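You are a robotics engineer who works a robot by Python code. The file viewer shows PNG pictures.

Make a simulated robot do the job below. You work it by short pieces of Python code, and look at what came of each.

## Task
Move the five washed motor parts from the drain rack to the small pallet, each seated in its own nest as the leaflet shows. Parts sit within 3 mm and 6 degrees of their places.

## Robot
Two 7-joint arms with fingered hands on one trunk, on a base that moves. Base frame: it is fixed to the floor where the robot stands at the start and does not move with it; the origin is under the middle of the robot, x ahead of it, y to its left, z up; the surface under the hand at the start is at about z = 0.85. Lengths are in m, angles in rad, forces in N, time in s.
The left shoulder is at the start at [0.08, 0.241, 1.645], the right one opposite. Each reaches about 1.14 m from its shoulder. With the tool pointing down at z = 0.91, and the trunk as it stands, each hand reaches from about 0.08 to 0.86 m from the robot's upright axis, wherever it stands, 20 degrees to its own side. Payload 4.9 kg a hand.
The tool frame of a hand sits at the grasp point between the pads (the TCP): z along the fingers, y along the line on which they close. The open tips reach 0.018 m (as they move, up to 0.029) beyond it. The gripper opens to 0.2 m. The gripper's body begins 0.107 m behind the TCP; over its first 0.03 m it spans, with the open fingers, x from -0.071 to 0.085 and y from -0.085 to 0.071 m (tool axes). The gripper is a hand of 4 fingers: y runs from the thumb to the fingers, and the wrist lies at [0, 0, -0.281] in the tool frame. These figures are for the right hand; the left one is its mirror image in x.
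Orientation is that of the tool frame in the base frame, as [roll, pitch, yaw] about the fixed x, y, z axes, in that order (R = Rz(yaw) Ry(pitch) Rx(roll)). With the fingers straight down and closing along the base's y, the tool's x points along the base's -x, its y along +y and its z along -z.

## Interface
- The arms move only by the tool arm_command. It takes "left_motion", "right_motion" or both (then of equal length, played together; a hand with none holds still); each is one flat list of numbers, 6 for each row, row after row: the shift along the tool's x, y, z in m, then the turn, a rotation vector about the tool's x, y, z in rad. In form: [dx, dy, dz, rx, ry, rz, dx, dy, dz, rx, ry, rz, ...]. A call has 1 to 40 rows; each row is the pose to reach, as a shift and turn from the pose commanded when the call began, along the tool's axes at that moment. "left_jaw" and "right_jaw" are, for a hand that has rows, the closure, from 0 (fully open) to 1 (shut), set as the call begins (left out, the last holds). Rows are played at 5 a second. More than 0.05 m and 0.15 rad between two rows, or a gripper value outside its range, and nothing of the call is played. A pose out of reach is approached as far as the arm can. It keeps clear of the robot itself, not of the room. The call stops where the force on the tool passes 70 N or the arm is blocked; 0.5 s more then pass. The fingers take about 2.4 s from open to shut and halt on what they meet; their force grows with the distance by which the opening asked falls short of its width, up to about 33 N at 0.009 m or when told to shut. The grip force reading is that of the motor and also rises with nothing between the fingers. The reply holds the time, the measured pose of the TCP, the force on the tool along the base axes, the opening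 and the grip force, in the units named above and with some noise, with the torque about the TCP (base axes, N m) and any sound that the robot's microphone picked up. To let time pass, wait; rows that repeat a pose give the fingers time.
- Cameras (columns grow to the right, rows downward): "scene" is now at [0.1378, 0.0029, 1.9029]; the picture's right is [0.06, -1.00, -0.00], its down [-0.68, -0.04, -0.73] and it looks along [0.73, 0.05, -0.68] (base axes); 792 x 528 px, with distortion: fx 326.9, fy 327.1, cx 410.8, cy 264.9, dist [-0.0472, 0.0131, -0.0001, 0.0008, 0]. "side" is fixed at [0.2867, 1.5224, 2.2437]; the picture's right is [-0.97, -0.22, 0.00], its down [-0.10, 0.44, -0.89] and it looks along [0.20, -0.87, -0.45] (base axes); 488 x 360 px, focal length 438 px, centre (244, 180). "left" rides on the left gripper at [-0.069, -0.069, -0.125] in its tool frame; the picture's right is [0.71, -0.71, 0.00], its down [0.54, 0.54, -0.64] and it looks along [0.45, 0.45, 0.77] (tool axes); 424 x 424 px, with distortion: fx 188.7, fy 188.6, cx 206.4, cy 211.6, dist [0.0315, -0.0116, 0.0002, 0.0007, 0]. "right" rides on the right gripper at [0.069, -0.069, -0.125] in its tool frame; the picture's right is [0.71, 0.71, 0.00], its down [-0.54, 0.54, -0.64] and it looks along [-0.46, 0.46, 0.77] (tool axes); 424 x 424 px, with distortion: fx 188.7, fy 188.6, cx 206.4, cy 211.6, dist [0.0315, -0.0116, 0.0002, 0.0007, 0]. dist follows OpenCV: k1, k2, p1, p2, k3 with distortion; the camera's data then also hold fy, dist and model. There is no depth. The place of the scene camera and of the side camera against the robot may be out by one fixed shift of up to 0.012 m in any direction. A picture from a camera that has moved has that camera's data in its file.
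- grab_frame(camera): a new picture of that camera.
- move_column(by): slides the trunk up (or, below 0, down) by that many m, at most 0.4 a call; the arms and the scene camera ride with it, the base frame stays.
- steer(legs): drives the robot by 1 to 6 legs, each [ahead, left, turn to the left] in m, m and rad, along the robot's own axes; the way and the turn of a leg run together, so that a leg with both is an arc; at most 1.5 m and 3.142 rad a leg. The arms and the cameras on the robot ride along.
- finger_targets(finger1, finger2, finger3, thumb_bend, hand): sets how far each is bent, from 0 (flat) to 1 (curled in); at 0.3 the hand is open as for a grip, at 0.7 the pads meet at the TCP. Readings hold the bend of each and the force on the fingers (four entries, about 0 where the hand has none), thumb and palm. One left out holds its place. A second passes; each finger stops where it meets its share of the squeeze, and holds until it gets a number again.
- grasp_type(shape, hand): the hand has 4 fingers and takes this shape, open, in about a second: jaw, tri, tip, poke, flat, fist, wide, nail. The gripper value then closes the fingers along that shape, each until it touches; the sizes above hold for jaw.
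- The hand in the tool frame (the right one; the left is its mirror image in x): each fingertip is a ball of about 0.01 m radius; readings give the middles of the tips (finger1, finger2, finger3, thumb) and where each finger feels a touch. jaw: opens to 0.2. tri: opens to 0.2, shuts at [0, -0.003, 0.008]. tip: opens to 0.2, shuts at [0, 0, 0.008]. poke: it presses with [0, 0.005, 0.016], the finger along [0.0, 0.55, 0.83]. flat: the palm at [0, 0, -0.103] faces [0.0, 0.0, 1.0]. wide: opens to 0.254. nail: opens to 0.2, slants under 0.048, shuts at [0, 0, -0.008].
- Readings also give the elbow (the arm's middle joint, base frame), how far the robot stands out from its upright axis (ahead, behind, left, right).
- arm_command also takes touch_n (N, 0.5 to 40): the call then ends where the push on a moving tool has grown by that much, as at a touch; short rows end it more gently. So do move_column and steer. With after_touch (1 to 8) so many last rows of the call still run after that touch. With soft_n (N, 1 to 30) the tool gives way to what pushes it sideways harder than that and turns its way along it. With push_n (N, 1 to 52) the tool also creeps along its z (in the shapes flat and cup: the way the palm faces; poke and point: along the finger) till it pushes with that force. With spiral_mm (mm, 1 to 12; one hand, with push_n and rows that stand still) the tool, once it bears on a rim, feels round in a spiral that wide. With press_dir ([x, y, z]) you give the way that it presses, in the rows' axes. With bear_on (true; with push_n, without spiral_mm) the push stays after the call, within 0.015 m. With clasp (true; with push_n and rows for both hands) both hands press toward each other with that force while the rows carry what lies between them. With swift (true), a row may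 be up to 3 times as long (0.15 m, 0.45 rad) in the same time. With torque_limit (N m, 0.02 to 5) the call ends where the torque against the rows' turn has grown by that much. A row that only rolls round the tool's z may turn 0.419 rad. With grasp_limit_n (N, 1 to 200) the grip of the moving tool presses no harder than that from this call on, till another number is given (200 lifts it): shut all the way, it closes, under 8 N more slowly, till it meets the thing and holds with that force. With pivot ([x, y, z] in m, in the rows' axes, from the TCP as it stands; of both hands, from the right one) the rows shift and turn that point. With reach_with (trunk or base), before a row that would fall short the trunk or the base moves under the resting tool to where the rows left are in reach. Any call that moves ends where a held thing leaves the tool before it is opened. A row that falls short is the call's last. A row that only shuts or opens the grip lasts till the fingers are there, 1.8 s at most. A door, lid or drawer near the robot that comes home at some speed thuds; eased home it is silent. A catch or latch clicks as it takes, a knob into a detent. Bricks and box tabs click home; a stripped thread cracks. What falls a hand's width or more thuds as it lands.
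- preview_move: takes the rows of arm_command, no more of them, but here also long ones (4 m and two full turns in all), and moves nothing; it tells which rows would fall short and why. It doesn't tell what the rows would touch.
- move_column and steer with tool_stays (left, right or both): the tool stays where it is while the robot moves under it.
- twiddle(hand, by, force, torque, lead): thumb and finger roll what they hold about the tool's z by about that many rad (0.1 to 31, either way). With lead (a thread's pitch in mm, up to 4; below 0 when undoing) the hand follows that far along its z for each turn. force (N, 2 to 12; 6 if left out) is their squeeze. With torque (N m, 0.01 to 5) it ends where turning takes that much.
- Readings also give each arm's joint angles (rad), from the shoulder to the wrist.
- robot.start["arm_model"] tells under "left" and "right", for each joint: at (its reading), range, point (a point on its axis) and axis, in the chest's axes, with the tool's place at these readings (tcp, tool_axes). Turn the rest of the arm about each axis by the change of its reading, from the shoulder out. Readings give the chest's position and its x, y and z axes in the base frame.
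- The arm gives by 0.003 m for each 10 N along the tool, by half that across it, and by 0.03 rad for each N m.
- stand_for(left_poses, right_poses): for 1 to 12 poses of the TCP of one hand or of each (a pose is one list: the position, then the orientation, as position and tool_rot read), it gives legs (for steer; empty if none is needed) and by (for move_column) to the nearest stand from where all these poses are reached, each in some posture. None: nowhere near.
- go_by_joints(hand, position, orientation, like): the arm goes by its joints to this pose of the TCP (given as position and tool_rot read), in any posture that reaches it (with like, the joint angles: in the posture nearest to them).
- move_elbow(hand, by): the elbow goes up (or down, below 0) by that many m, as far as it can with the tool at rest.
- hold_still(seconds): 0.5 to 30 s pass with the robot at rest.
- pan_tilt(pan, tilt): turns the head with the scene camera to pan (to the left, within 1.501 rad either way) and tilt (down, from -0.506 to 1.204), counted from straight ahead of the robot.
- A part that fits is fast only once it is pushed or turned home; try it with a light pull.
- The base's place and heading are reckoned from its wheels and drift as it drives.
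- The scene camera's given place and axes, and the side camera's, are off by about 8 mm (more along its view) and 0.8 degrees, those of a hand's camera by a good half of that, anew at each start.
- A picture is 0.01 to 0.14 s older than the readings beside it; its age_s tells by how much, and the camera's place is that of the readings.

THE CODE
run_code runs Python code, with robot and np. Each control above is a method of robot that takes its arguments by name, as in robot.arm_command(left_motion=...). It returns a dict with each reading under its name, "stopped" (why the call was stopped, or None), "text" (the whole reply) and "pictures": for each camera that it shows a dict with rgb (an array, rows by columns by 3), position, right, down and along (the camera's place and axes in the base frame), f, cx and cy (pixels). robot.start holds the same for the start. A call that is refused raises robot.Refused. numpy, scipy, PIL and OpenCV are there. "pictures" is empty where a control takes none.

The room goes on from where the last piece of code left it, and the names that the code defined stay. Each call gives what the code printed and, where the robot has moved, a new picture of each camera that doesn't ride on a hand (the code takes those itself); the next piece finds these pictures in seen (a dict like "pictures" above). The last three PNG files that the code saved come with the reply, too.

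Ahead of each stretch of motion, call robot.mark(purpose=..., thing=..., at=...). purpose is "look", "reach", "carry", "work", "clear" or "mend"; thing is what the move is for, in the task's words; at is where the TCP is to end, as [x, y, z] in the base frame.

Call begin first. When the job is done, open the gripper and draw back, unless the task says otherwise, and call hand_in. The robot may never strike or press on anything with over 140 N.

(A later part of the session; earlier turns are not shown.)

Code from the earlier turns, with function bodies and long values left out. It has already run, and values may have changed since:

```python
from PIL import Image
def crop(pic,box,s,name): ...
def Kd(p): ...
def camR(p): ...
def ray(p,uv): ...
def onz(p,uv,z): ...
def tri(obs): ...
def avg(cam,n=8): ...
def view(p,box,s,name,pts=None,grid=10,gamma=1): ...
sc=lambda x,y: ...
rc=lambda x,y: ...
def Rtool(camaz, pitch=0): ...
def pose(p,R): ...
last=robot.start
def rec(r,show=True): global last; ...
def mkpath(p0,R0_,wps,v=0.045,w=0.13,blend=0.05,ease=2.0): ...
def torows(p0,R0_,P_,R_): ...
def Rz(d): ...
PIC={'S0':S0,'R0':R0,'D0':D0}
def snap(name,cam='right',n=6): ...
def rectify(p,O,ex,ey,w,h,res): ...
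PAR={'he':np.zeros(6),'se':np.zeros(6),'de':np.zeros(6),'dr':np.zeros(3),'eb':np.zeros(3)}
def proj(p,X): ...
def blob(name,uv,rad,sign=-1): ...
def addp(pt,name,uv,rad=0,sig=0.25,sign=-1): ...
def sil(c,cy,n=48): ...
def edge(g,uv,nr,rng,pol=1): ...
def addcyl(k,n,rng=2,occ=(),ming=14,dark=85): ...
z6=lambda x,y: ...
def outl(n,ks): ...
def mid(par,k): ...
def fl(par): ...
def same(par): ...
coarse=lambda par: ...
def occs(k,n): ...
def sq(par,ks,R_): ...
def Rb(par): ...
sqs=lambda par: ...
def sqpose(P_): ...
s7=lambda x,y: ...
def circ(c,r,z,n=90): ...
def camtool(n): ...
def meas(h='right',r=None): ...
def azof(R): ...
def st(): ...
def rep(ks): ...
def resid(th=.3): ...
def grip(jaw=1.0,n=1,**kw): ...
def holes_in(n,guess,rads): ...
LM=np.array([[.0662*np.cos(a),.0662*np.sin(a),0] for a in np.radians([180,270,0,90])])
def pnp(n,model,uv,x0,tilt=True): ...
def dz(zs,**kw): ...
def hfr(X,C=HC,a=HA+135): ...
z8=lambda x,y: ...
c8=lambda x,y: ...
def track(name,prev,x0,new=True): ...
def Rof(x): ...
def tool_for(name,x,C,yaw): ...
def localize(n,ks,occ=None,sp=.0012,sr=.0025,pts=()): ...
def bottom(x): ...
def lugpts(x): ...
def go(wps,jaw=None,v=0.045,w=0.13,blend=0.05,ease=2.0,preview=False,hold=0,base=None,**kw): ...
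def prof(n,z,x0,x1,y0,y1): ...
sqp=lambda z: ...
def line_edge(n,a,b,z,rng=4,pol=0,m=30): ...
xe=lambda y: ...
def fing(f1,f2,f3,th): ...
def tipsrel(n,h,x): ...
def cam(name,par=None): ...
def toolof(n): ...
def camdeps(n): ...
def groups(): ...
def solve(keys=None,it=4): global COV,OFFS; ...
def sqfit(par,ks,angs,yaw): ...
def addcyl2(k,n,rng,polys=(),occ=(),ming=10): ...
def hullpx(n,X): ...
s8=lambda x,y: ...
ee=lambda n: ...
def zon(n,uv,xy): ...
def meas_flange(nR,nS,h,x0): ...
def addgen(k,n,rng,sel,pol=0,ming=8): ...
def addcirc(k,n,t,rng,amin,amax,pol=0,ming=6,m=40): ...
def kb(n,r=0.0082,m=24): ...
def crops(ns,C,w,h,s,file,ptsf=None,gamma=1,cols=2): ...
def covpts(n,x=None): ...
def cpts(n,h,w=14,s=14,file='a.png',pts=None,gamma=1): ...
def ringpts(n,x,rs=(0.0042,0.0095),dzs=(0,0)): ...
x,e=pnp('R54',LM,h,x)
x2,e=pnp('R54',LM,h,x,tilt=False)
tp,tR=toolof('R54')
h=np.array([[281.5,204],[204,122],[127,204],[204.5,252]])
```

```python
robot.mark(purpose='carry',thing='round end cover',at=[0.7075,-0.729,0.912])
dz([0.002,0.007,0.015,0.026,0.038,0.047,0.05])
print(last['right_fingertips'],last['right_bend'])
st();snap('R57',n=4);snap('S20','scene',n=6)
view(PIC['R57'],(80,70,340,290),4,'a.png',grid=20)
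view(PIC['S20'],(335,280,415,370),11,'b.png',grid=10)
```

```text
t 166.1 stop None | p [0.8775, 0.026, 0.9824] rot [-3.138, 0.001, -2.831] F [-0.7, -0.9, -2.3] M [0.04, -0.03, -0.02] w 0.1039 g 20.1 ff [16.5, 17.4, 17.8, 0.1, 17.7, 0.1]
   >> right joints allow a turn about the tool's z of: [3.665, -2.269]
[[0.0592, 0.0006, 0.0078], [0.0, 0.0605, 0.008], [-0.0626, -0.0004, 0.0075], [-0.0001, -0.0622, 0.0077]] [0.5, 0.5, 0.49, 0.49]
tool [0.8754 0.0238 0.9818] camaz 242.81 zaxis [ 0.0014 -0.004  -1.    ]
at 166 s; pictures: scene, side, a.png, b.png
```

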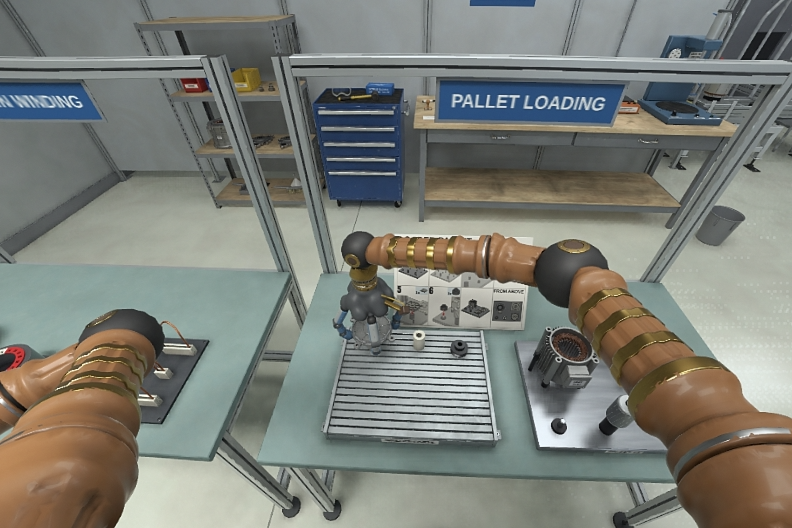

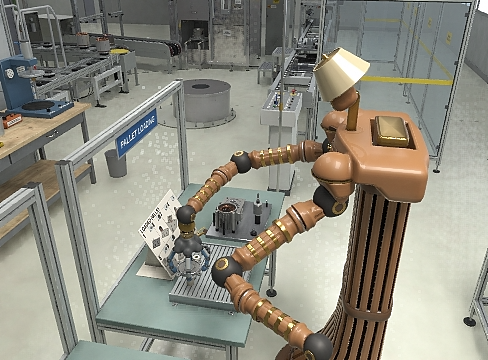

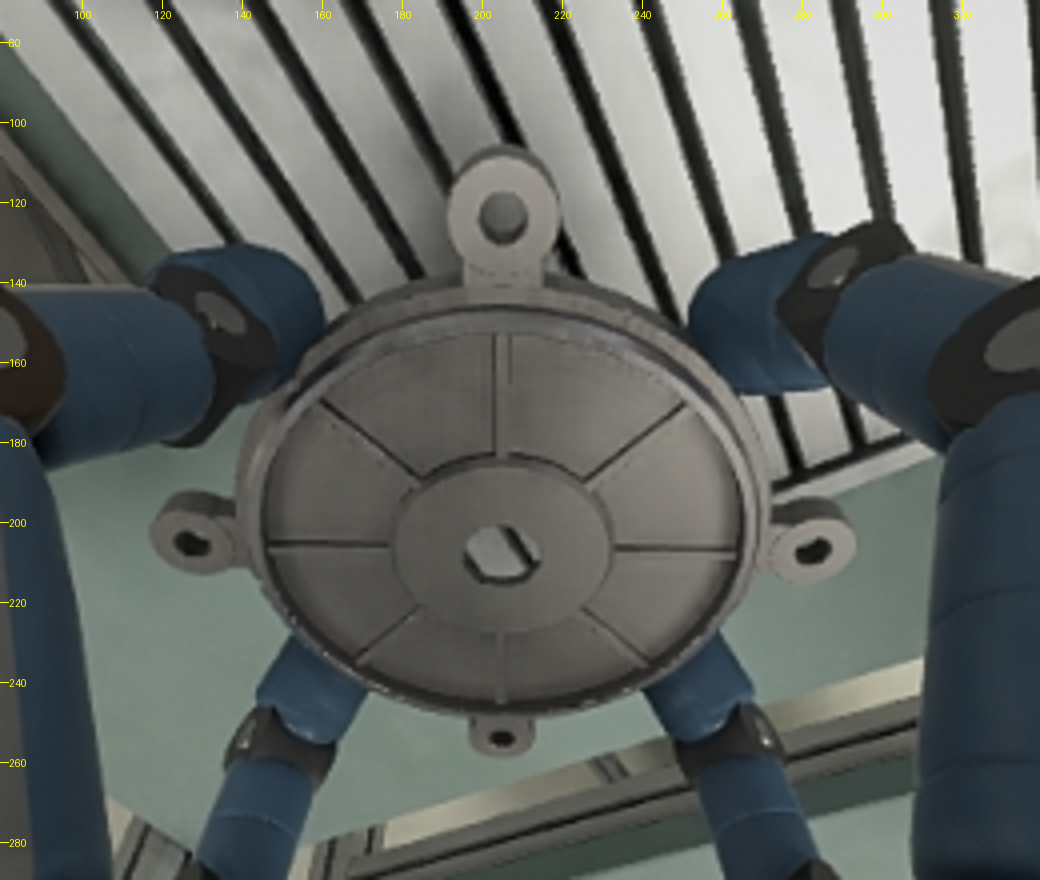

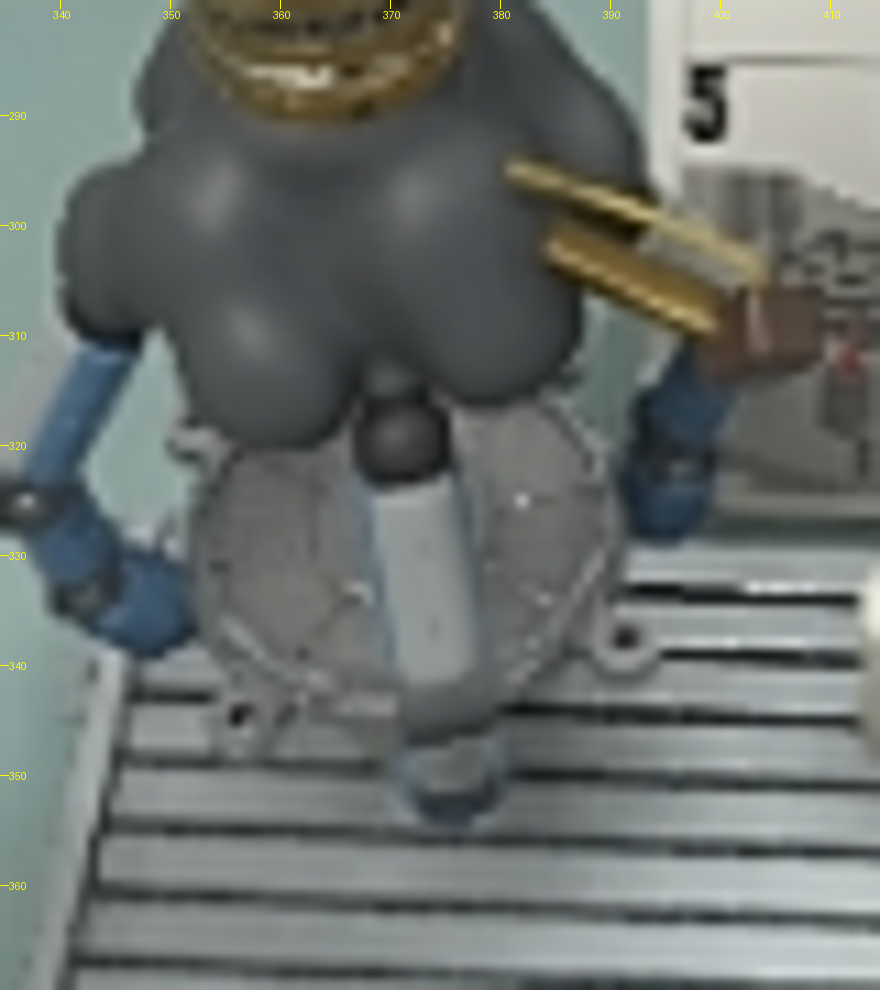

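```python
for c in ['PD','K']: addcyl2(c,'S20',1.3) if c=='PD' else None
tp,tR=toolof('R57');print(tp)
def fplane(n,tp,az,rs,zs,off=0):
    a=np.radians(az);u=np.array([np.cos(a),np.sin(a),0]);w=np.array([-np.sin(a),np.cos(a),0])
    return proj(cam(n),np.array([tp+u*r+w*off+[0,0,z] for r in rs for z in zs]))
view(PIC['S20'],(322,290,372,350),18,'a.png',grid=5,pts=fplane('S20',tp,107.8,np.arange(0.06,0.131,0.01),np.arange(-0.02,0.101,0.02)))
snap('D10','side',n=8)
view(PIC['D10'],(155,225,225,295),14,'b.png',grid=5,pts=np.r_[fplane('D10',tp,17.8,np.arange(0.06,0.131,0.01),np.arange(-0.02,0.101,0.02)),fplane('D10',tp,197.8,np.arange(0.06,0.131,0.01),np.arange(-0.02,0.101,0.02))])
view(PIC['R57'],(0,60,424,360),2.5,'c.png',grid=20)
```

```text
[0.8754 0.0238 0.9818]
at 166 s; pictures: a.png, b.png, c.png
```

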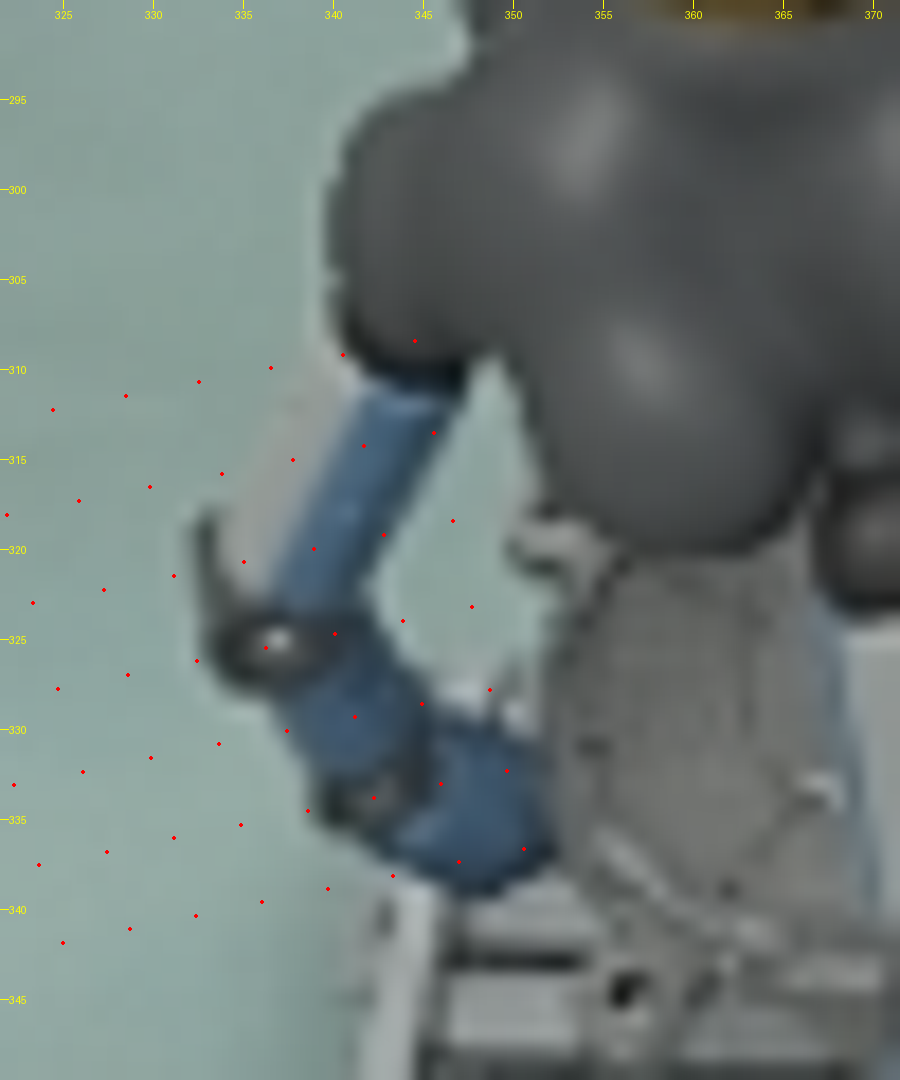

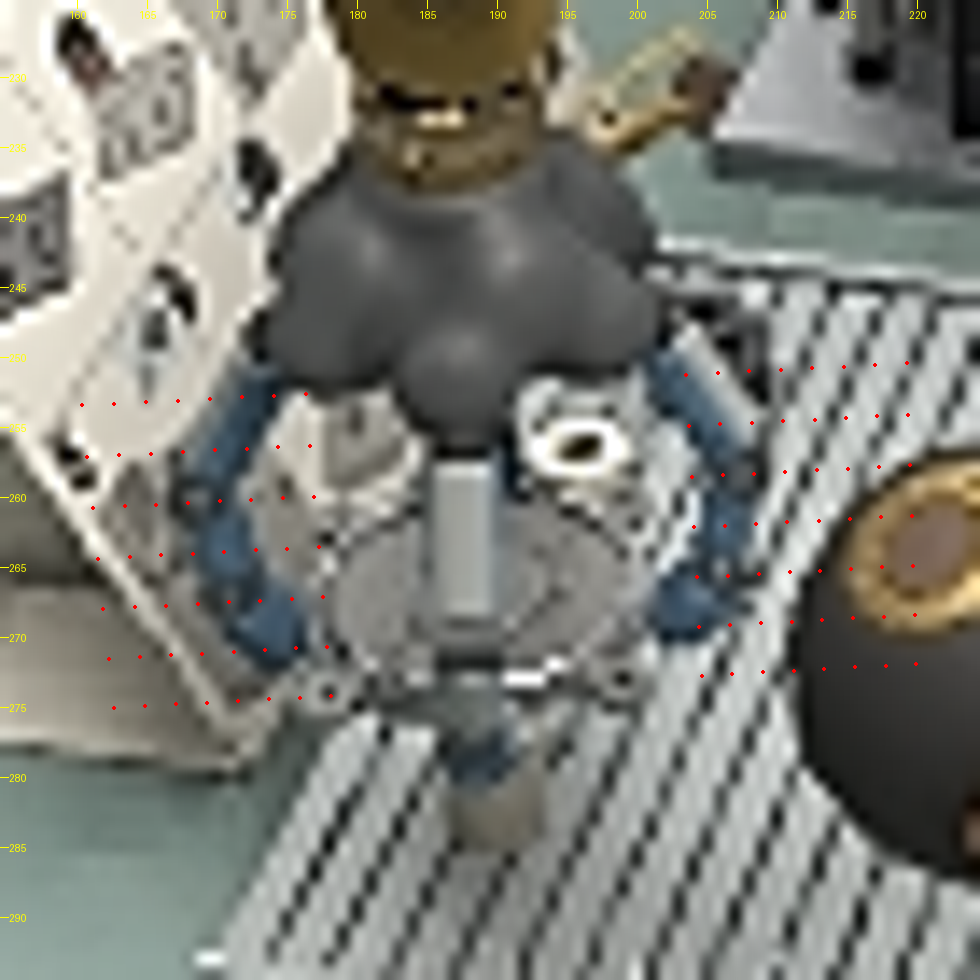

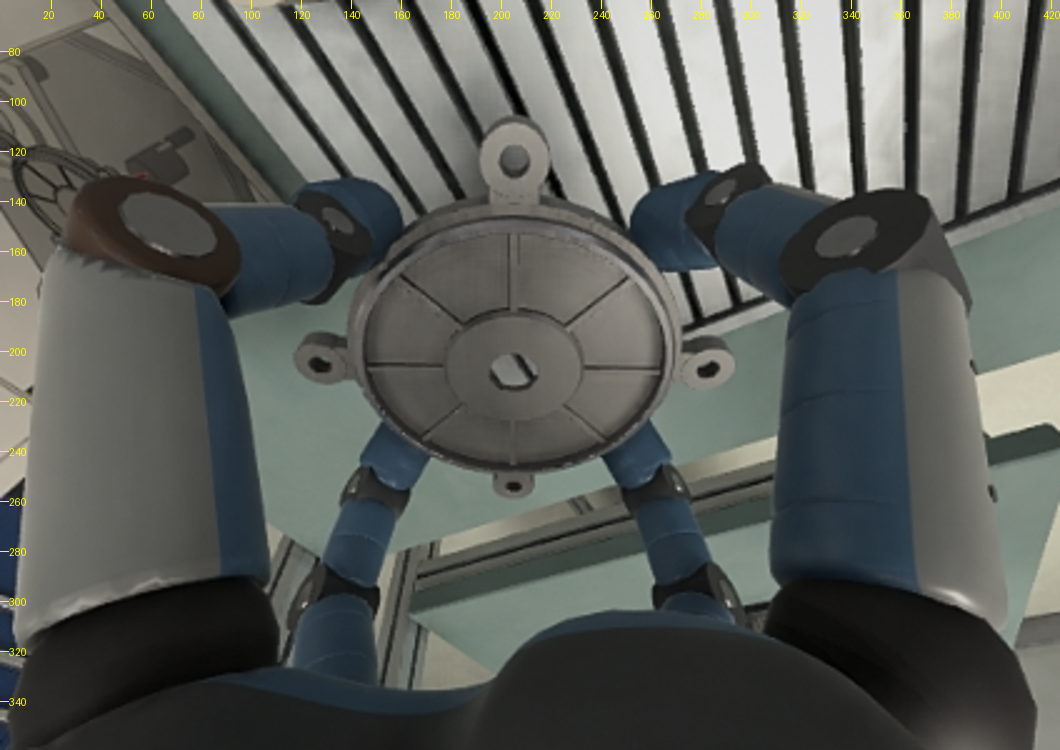

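```python
h=np.array([[282.7,207.0],[205.4,123.4],[127.2,205.0],[204.6,254.0]])
x,e=pnp('R57',LM,h,x2+[0,0,.052,0,0,0]);print(x,np.degrees(x[3]),e)
cpts('R57',h,w=17,s=15,pts=ringpts('R57',x,(0.0037,0.0083)))
print(x[:3]-tp)
CA=np.degrees(np.arctan2(*(PAR['CS'][:2]-PAR['CP'][:2])[::-1]))%360;print(CA,np.linalg.norm(PAR['CS'][:2]-PAR['CP'][:2]))
```

```text
[ 0.8751  0.0232  0.9824 -0.4817 -0.0024  0.0106] -27.600139644424782 0.06827057759046795
[-0.0003 -0.0006  0.0006]
225.95592731376277 0.06614204952181432
at 166 s; pictures: t.png, a.png
```

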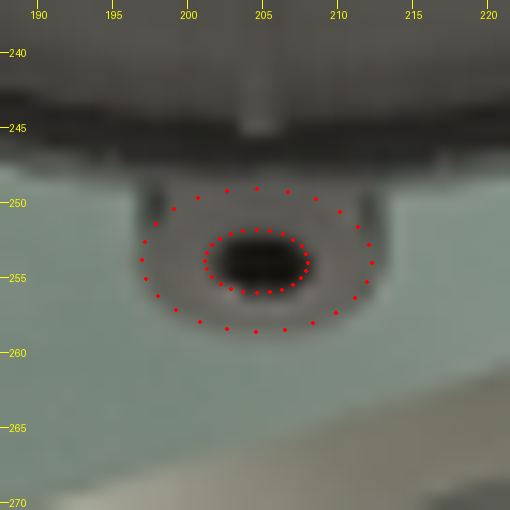

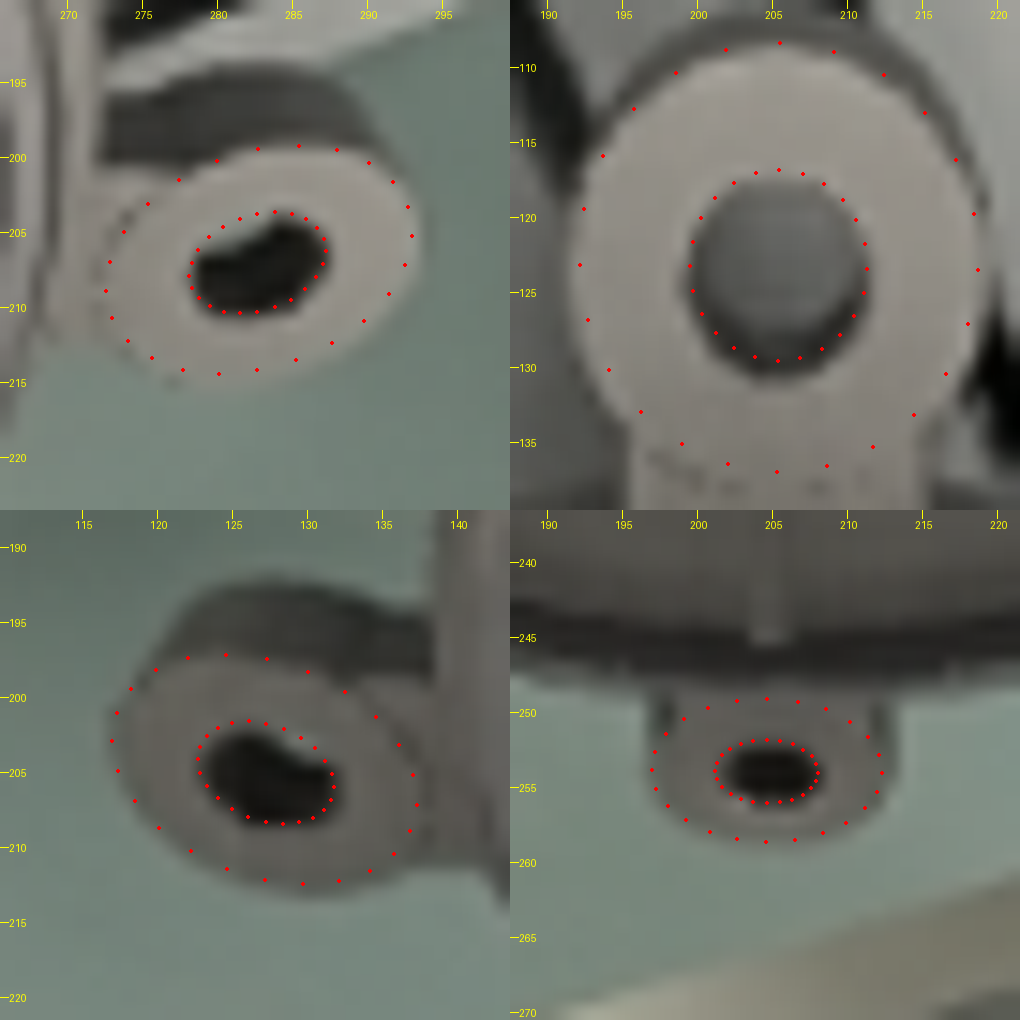

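```python
hC=np.array([[282.9,207.2],[205.3,124.1],[127.5,205.3],[204.9,254.2]])
x,e=pnp('R57',LM,hC,x);print(x,np.degrees(x[3]),e)
CPc=PAR['CP'][:2];CY=CA-270
pH,RH=tool_for('R57',x,[CPc[0],CPc[1],0.932],CY);print(pH,azof(RH),RH[:,2])
wps=[((0.80,-0.30,1.118),Rtool(235)),((pH[0],pH[1],1.118),RH),(pH,RH)]
go(wps,v=0.04,blend=0.05,ease=3,preview=True)
go(wps,v=0.04,blend=0.05,ease=3,hold=1)
st();snap('R58',n=4);snap('S21','scene',n=6)
view(PIC['R58'],(80,70,340,290),4,'a.png',grid=20,pts=outl('R58',['CS','CP']))
view(PIC['S21'],(625,370,725,460),10,'b.png',pts=outl('S21',['CS','CP']))
```

```text
[ 0.8752  0.0236  0.9824 -0.479  -0.0024  0.0133] -27.442319113626702 0.14882733133437398
[ 0.7079 -0.7289  0.9314] 226.2108409122935 [ 0.0136 -0.0057 -0.9999]
28 every row is in reach
right fingertips at the last pose, as now bent (base frame): [[0.65, -0.728, 0.918], [0.709, -0.667, 0.919], [0.772, -0.726, 0.92], [0.711, -0.79, 0.919]]
t 168.6 stop stopped in row 11 (right hand): the held thing left the tool; the commanded pose is now the measured one | p [0.8146, -0.2457, 1.0919] rot [3.138, 0.009, -2.947] F [0.8, 0.1, 0.3] M [-0.05, -0.01, 0.0] w 0.0533 g 20.0 ff [0.1, 0.1, 0.1, 0.1, 0.1, 0.1]
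   >> right joints allow a turn about the tool's z of: [3.665, -2.443]
   >> heard: thud
   >> stopped in row 11 (right hand): the held thing left the tool; the commanded pose is now the measured one
tool [ 0.8148 -0.2457  1.0938] camaz 236.09 zaxis [ 0.0066  0.0028 -1.    ]
Traceback (most recent call last):
  File "code88", line 10, in <module>
    view(PIC['R58'],(80,70,340,290),4,'a.png',grid=20,pts=outl('R58',['CS','CP']))
                                                          ~~~~^^^^^^^^^^^^^^^^^^^
  File "code11", line 44, in outl
    S=sil(c,PAR[k],24);x,y,r,z0,z1=PAR[k];o.append(proj(c,np.c_[x+r*np.cos(S[:,0]),y+r*np.sin(S[:,0]),z0+(z1-z0)*S[:,1]]))
  File "code11", line 14, in sil
    for t in (np.arange(m)+.5)/m: out.append((aa,t,*nr,L/m))
              ~~~~~~~~~^^^
numpy._core._exceptions._ArrayMemoryError: Unable to allocate 9.87 GiB for an array with shape (1324147007,) and data type int64
at 169 s; pictures: scene, side
```

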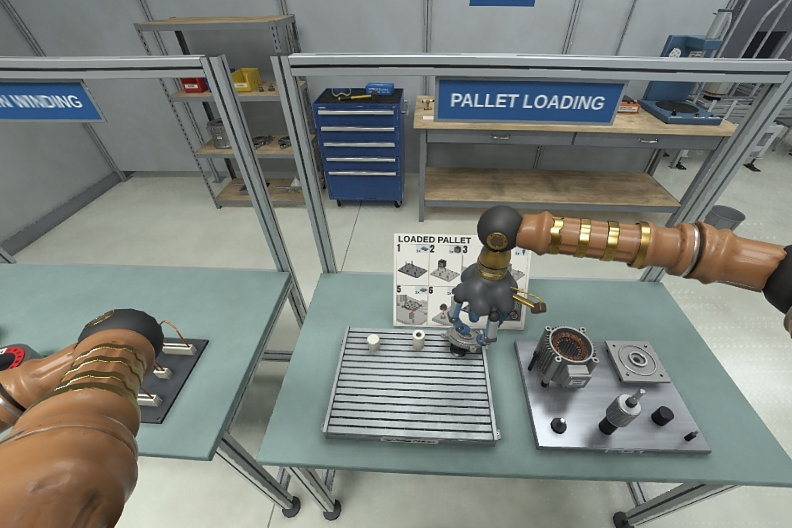

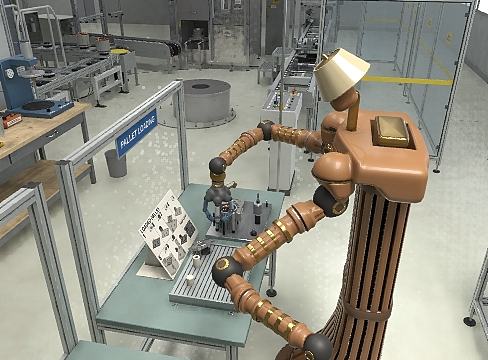

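```python
view(PIC['R58'],(0,0,424,424),2.5,'a.png',grid=20)
view(PIC['S21'],(425,290,515,380),11,'b.png')
snap('D11','side',n=8)
view(PIC['D11'],(175,190,250,280),12,'c.png',grid=10)
print(last['right_fingertips'],last['right_bend'])
```

```text
[[0.017, 0.001, -0.0026], [-0.0003, 0.0148, -0.0035], [-0.0166, 0.0003, -0.0029], [0.0002, -0.0226, 0.0002]] [0.72, 0.72, 0.71, 0.61]
at 170 s; pictures: a.png, b.png, c.png
```

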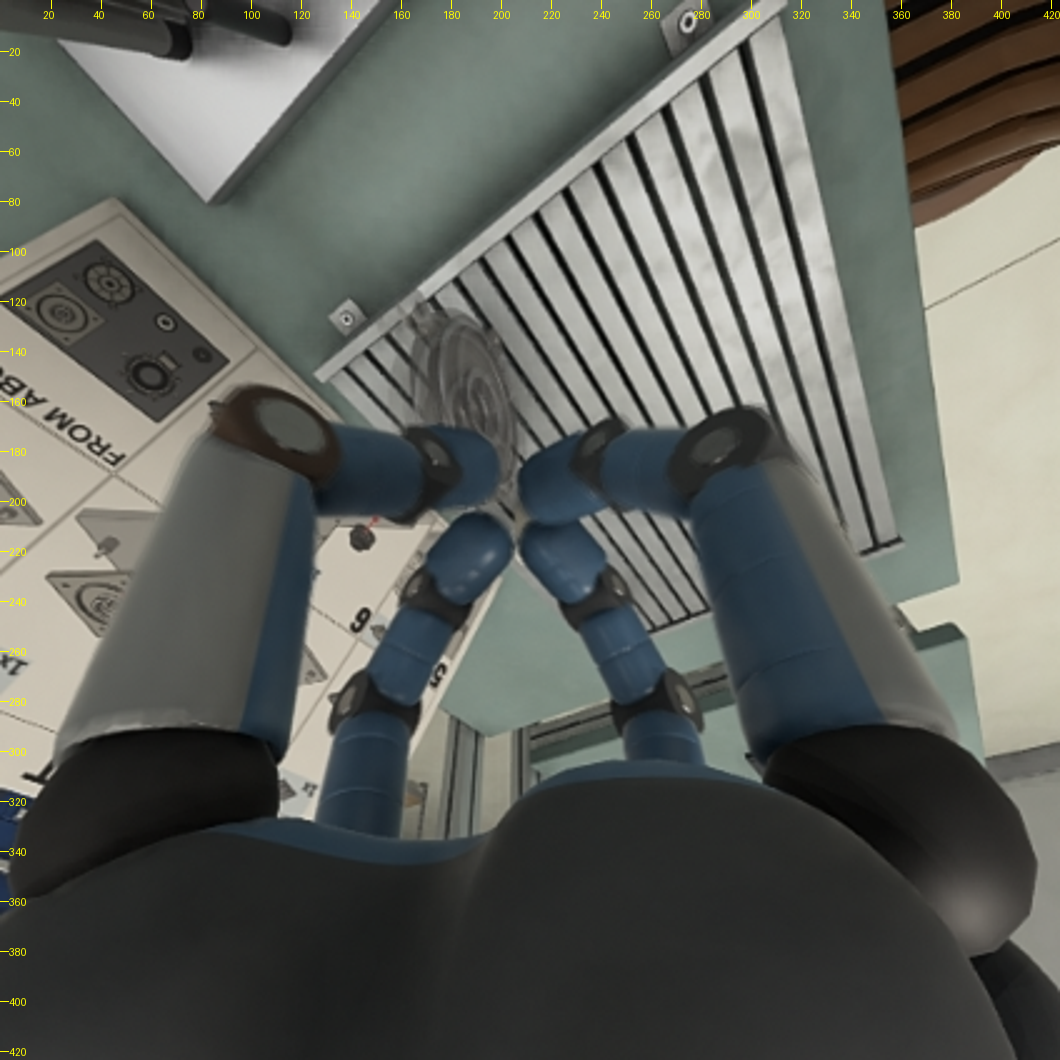

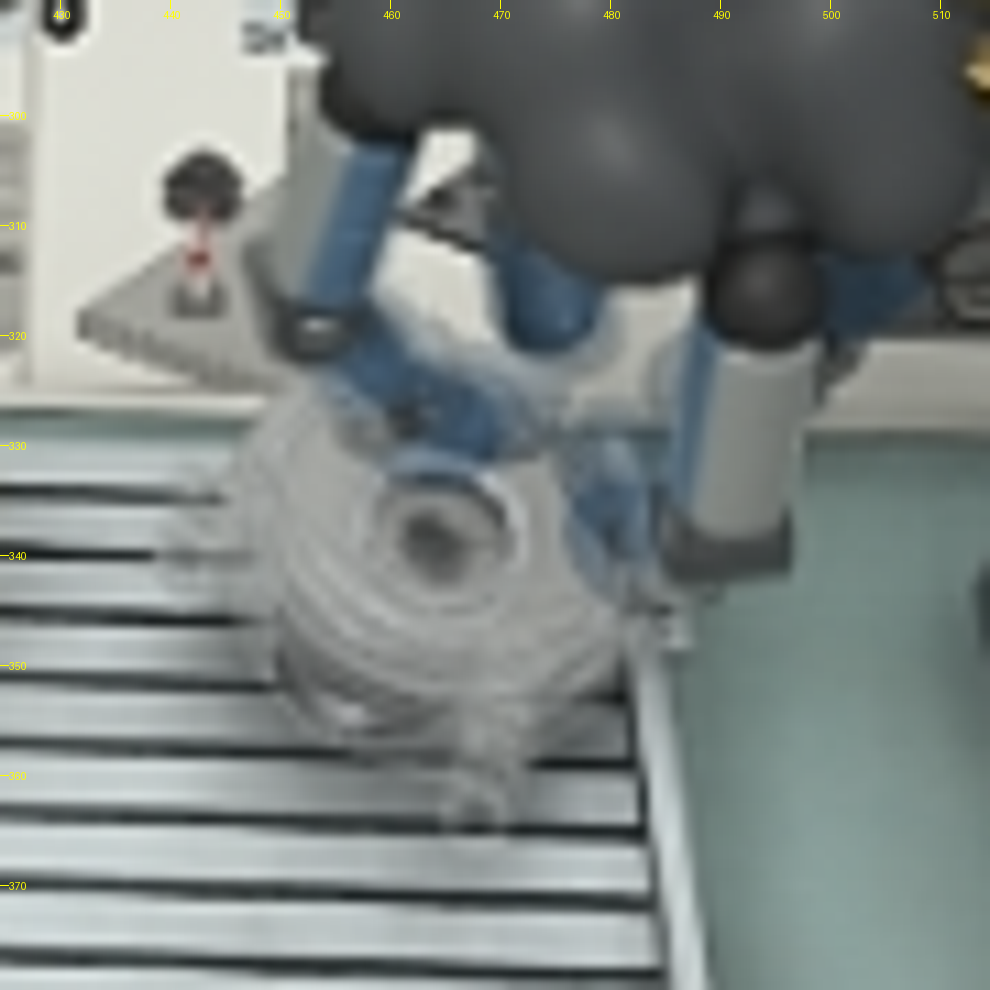

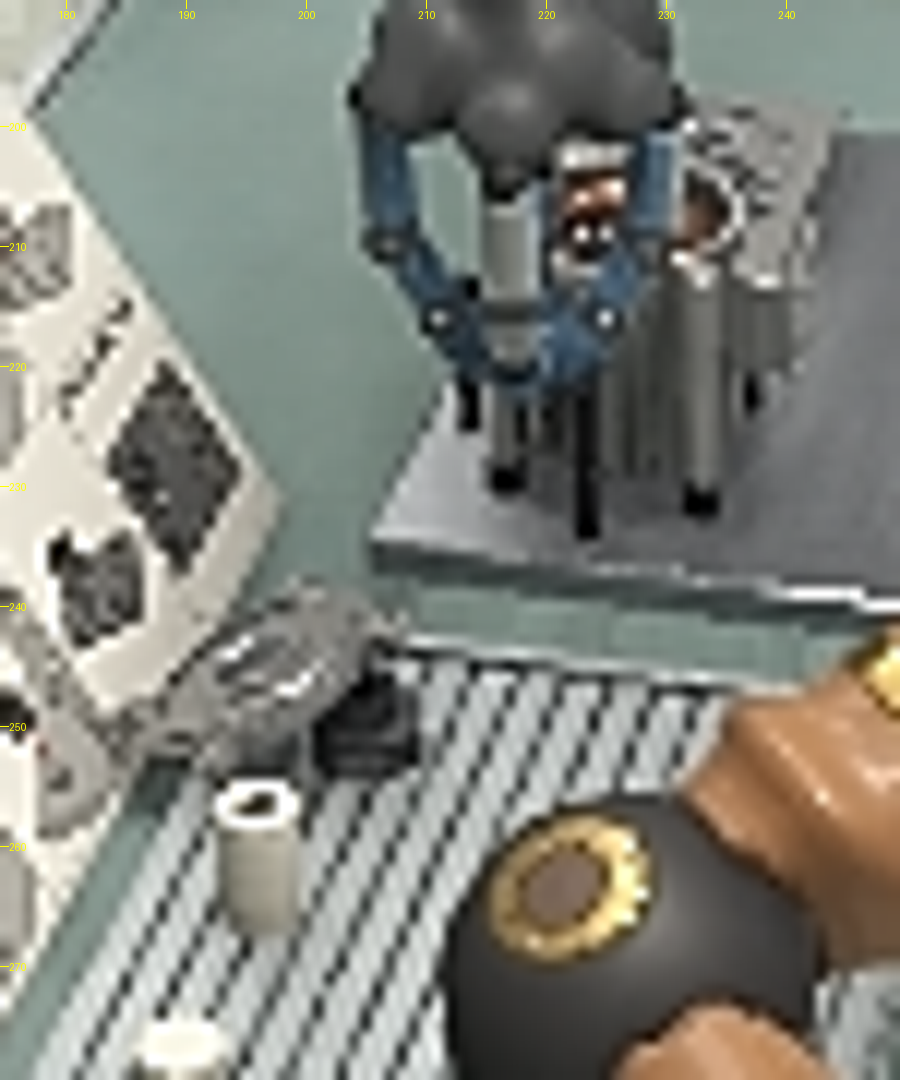

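```python
snap('R59',n=4);snap('S22','scene',n=6);snap('D12','side',n=8)
view(PIC['R59'],(60,60,300,280),4,'a.png',grid=20)
view(PIC['S22'],(410,280,520,390),9,'b.png')
view(PIC['D12'],(160,190,250,280),11,'c.png',grid=10)
```

```text
at 170 s; pictures: a.png, b.png, c.png
```

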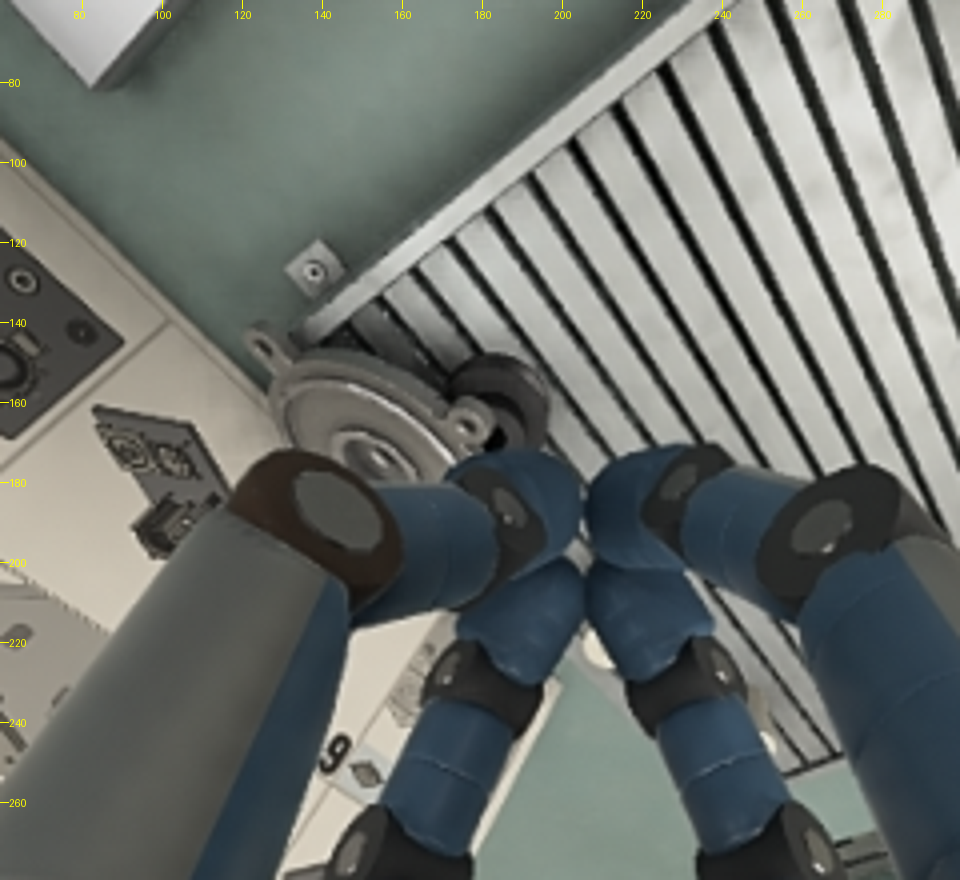

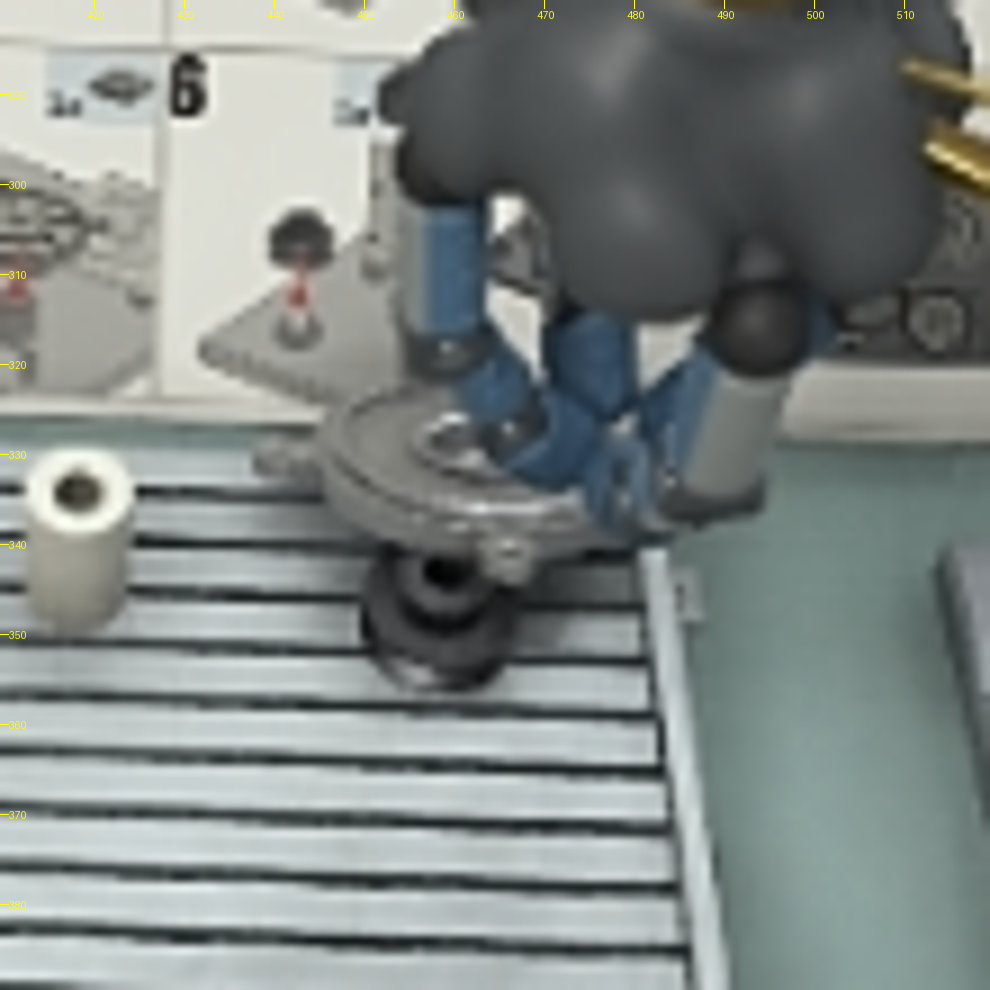

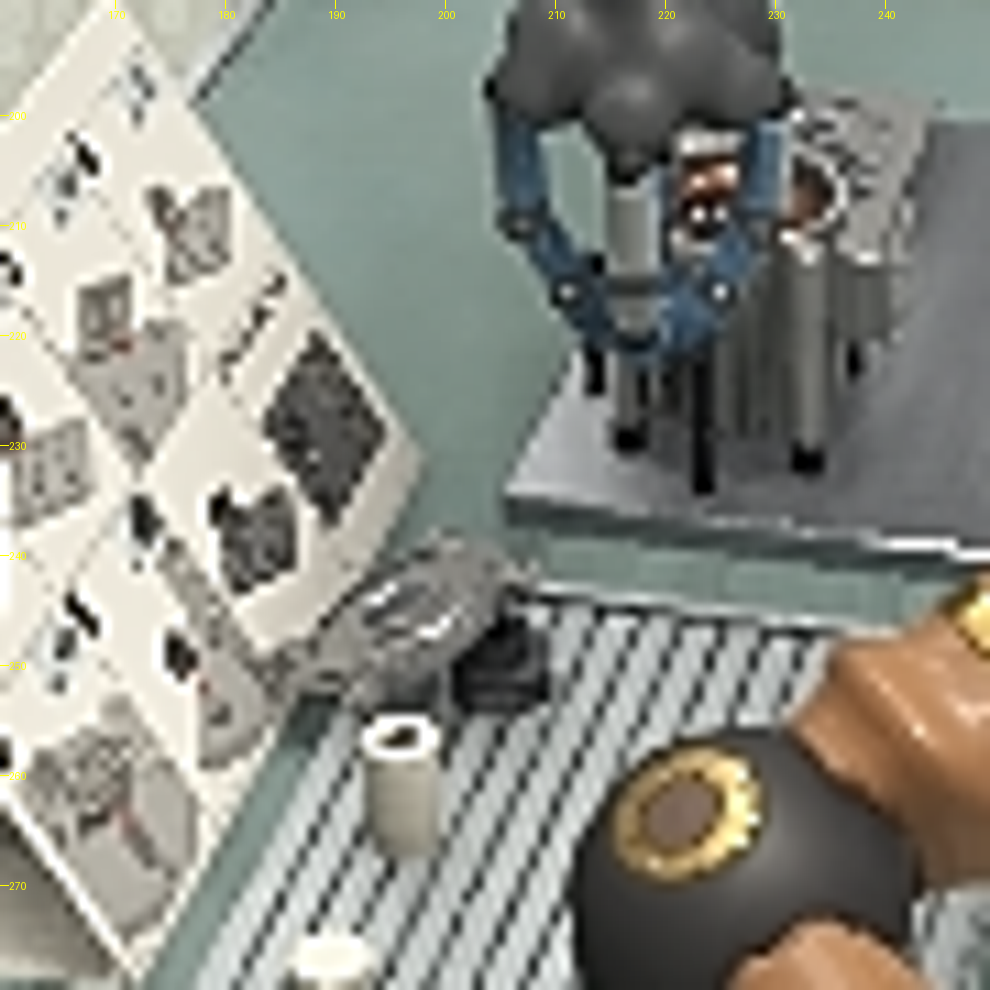

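```python
snap('S23','scene',n=12);snap('R60',n=8)
view(PIC['R60'],(112,125,202,195),12,'a.png',grid=5,gamma=.8)
view(PIC['S23'],(432,312,492,362),18,'b.png',grid=5)
view(PIC['D12'],(178,230,218,262),26,'c.png',grid=5)
for side in ('right','left'):
    m=robot.start['arm_model'][side]
    print(side,m)
```

```text
right {'at': [1.29887, 1.50186, -1.78826, 1.89473, 1.43152, -1.38544, -0.95435], 'range': [[-1.8675, 1.8675], [-1.15192, 2.16421], [-2.56563, 2.56563], [0.03491, 2.56563], [-2.86234, 2.86234], [-2.00713, 2.00713], [-3.00197, 3.00197]], 'point': [[0.0725, -0.2381, 0.1112], [0.0729, -0.2383, 0.0009], [0.1089, -0.3672, -0.008], [0.2317, -0.6566, -0.0375], [0.3607, -0.6157, -0.0666], [0.5862, -0.4564, -0.117], [0.5867, -0.4566, -0.187]], 'axis': [[0.0043, -0.0016, -1.0], [-0.9633, -0.2685, -0.0037], [0.2682, -0.9611, -0.0661], [0.2217, -0.0052, 0.9751], [0.8034, 0.5677, -0.1796], [0.578, -0.816, 0.0066], [0.0076, -0.0026, -1.0]], 'slides': [False, False, False, False, False, False, False], 'tcp': [0.5884, -0.4571, -0.3977], 'tool_axes': [[-1.0, 0.0, -0.0076], [0.0001, 1.0, -0.0026], [0.0076, -0.0026, -1.0]]}
left {'at': [-0.47281, 1.23814, 1.79367, 1.98392, -1.17373, -1.51111, 0.00977], 'range': [[-1.8675, 1.8675], [-1.15192, 2.16421], [-2.56563, 2.56563], [0.03491, 2.56563], [-2.86234, 2.86234], [-2.00713, 2.00713], [-3.00197, 3.00197]], 'point': [[0.0725, 0.2438, 0.1104], [0.0729, 0.2436, 0.0001], [0.186, 0.1858, -0.0432], [0.4656, 0.0882, -0.1527], [0.5053, 0.2186, -0.1766], [0.5082, 0.4988, -0.1939], [0.5088, 0.4986, -0.2639]], 'axis': [[-0.0043, 0.0016, 1.0], [-0.4555, -0.8903, -0.0005], [-0.8428, 0.431, 0.3223], [0.3803, 0.0532, 0.9233], [-0.0105, -0.998, 0.0618], [0.9999, -0.01, 0.0076], [-0.0076, 0.0022, 1.0]], 'slides': [False, False, False, False, False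, False, False], 'tcp': [0.5104, 0.4982, -0.4746], 'tool_axes': [[-1.0, 0.0002, -0.0076], [0.0002, 1.0, -0.0022], [0.0076, -0.0022, -1.0]]}
at 170 s; pictures: a.png, b.png, c.png
```

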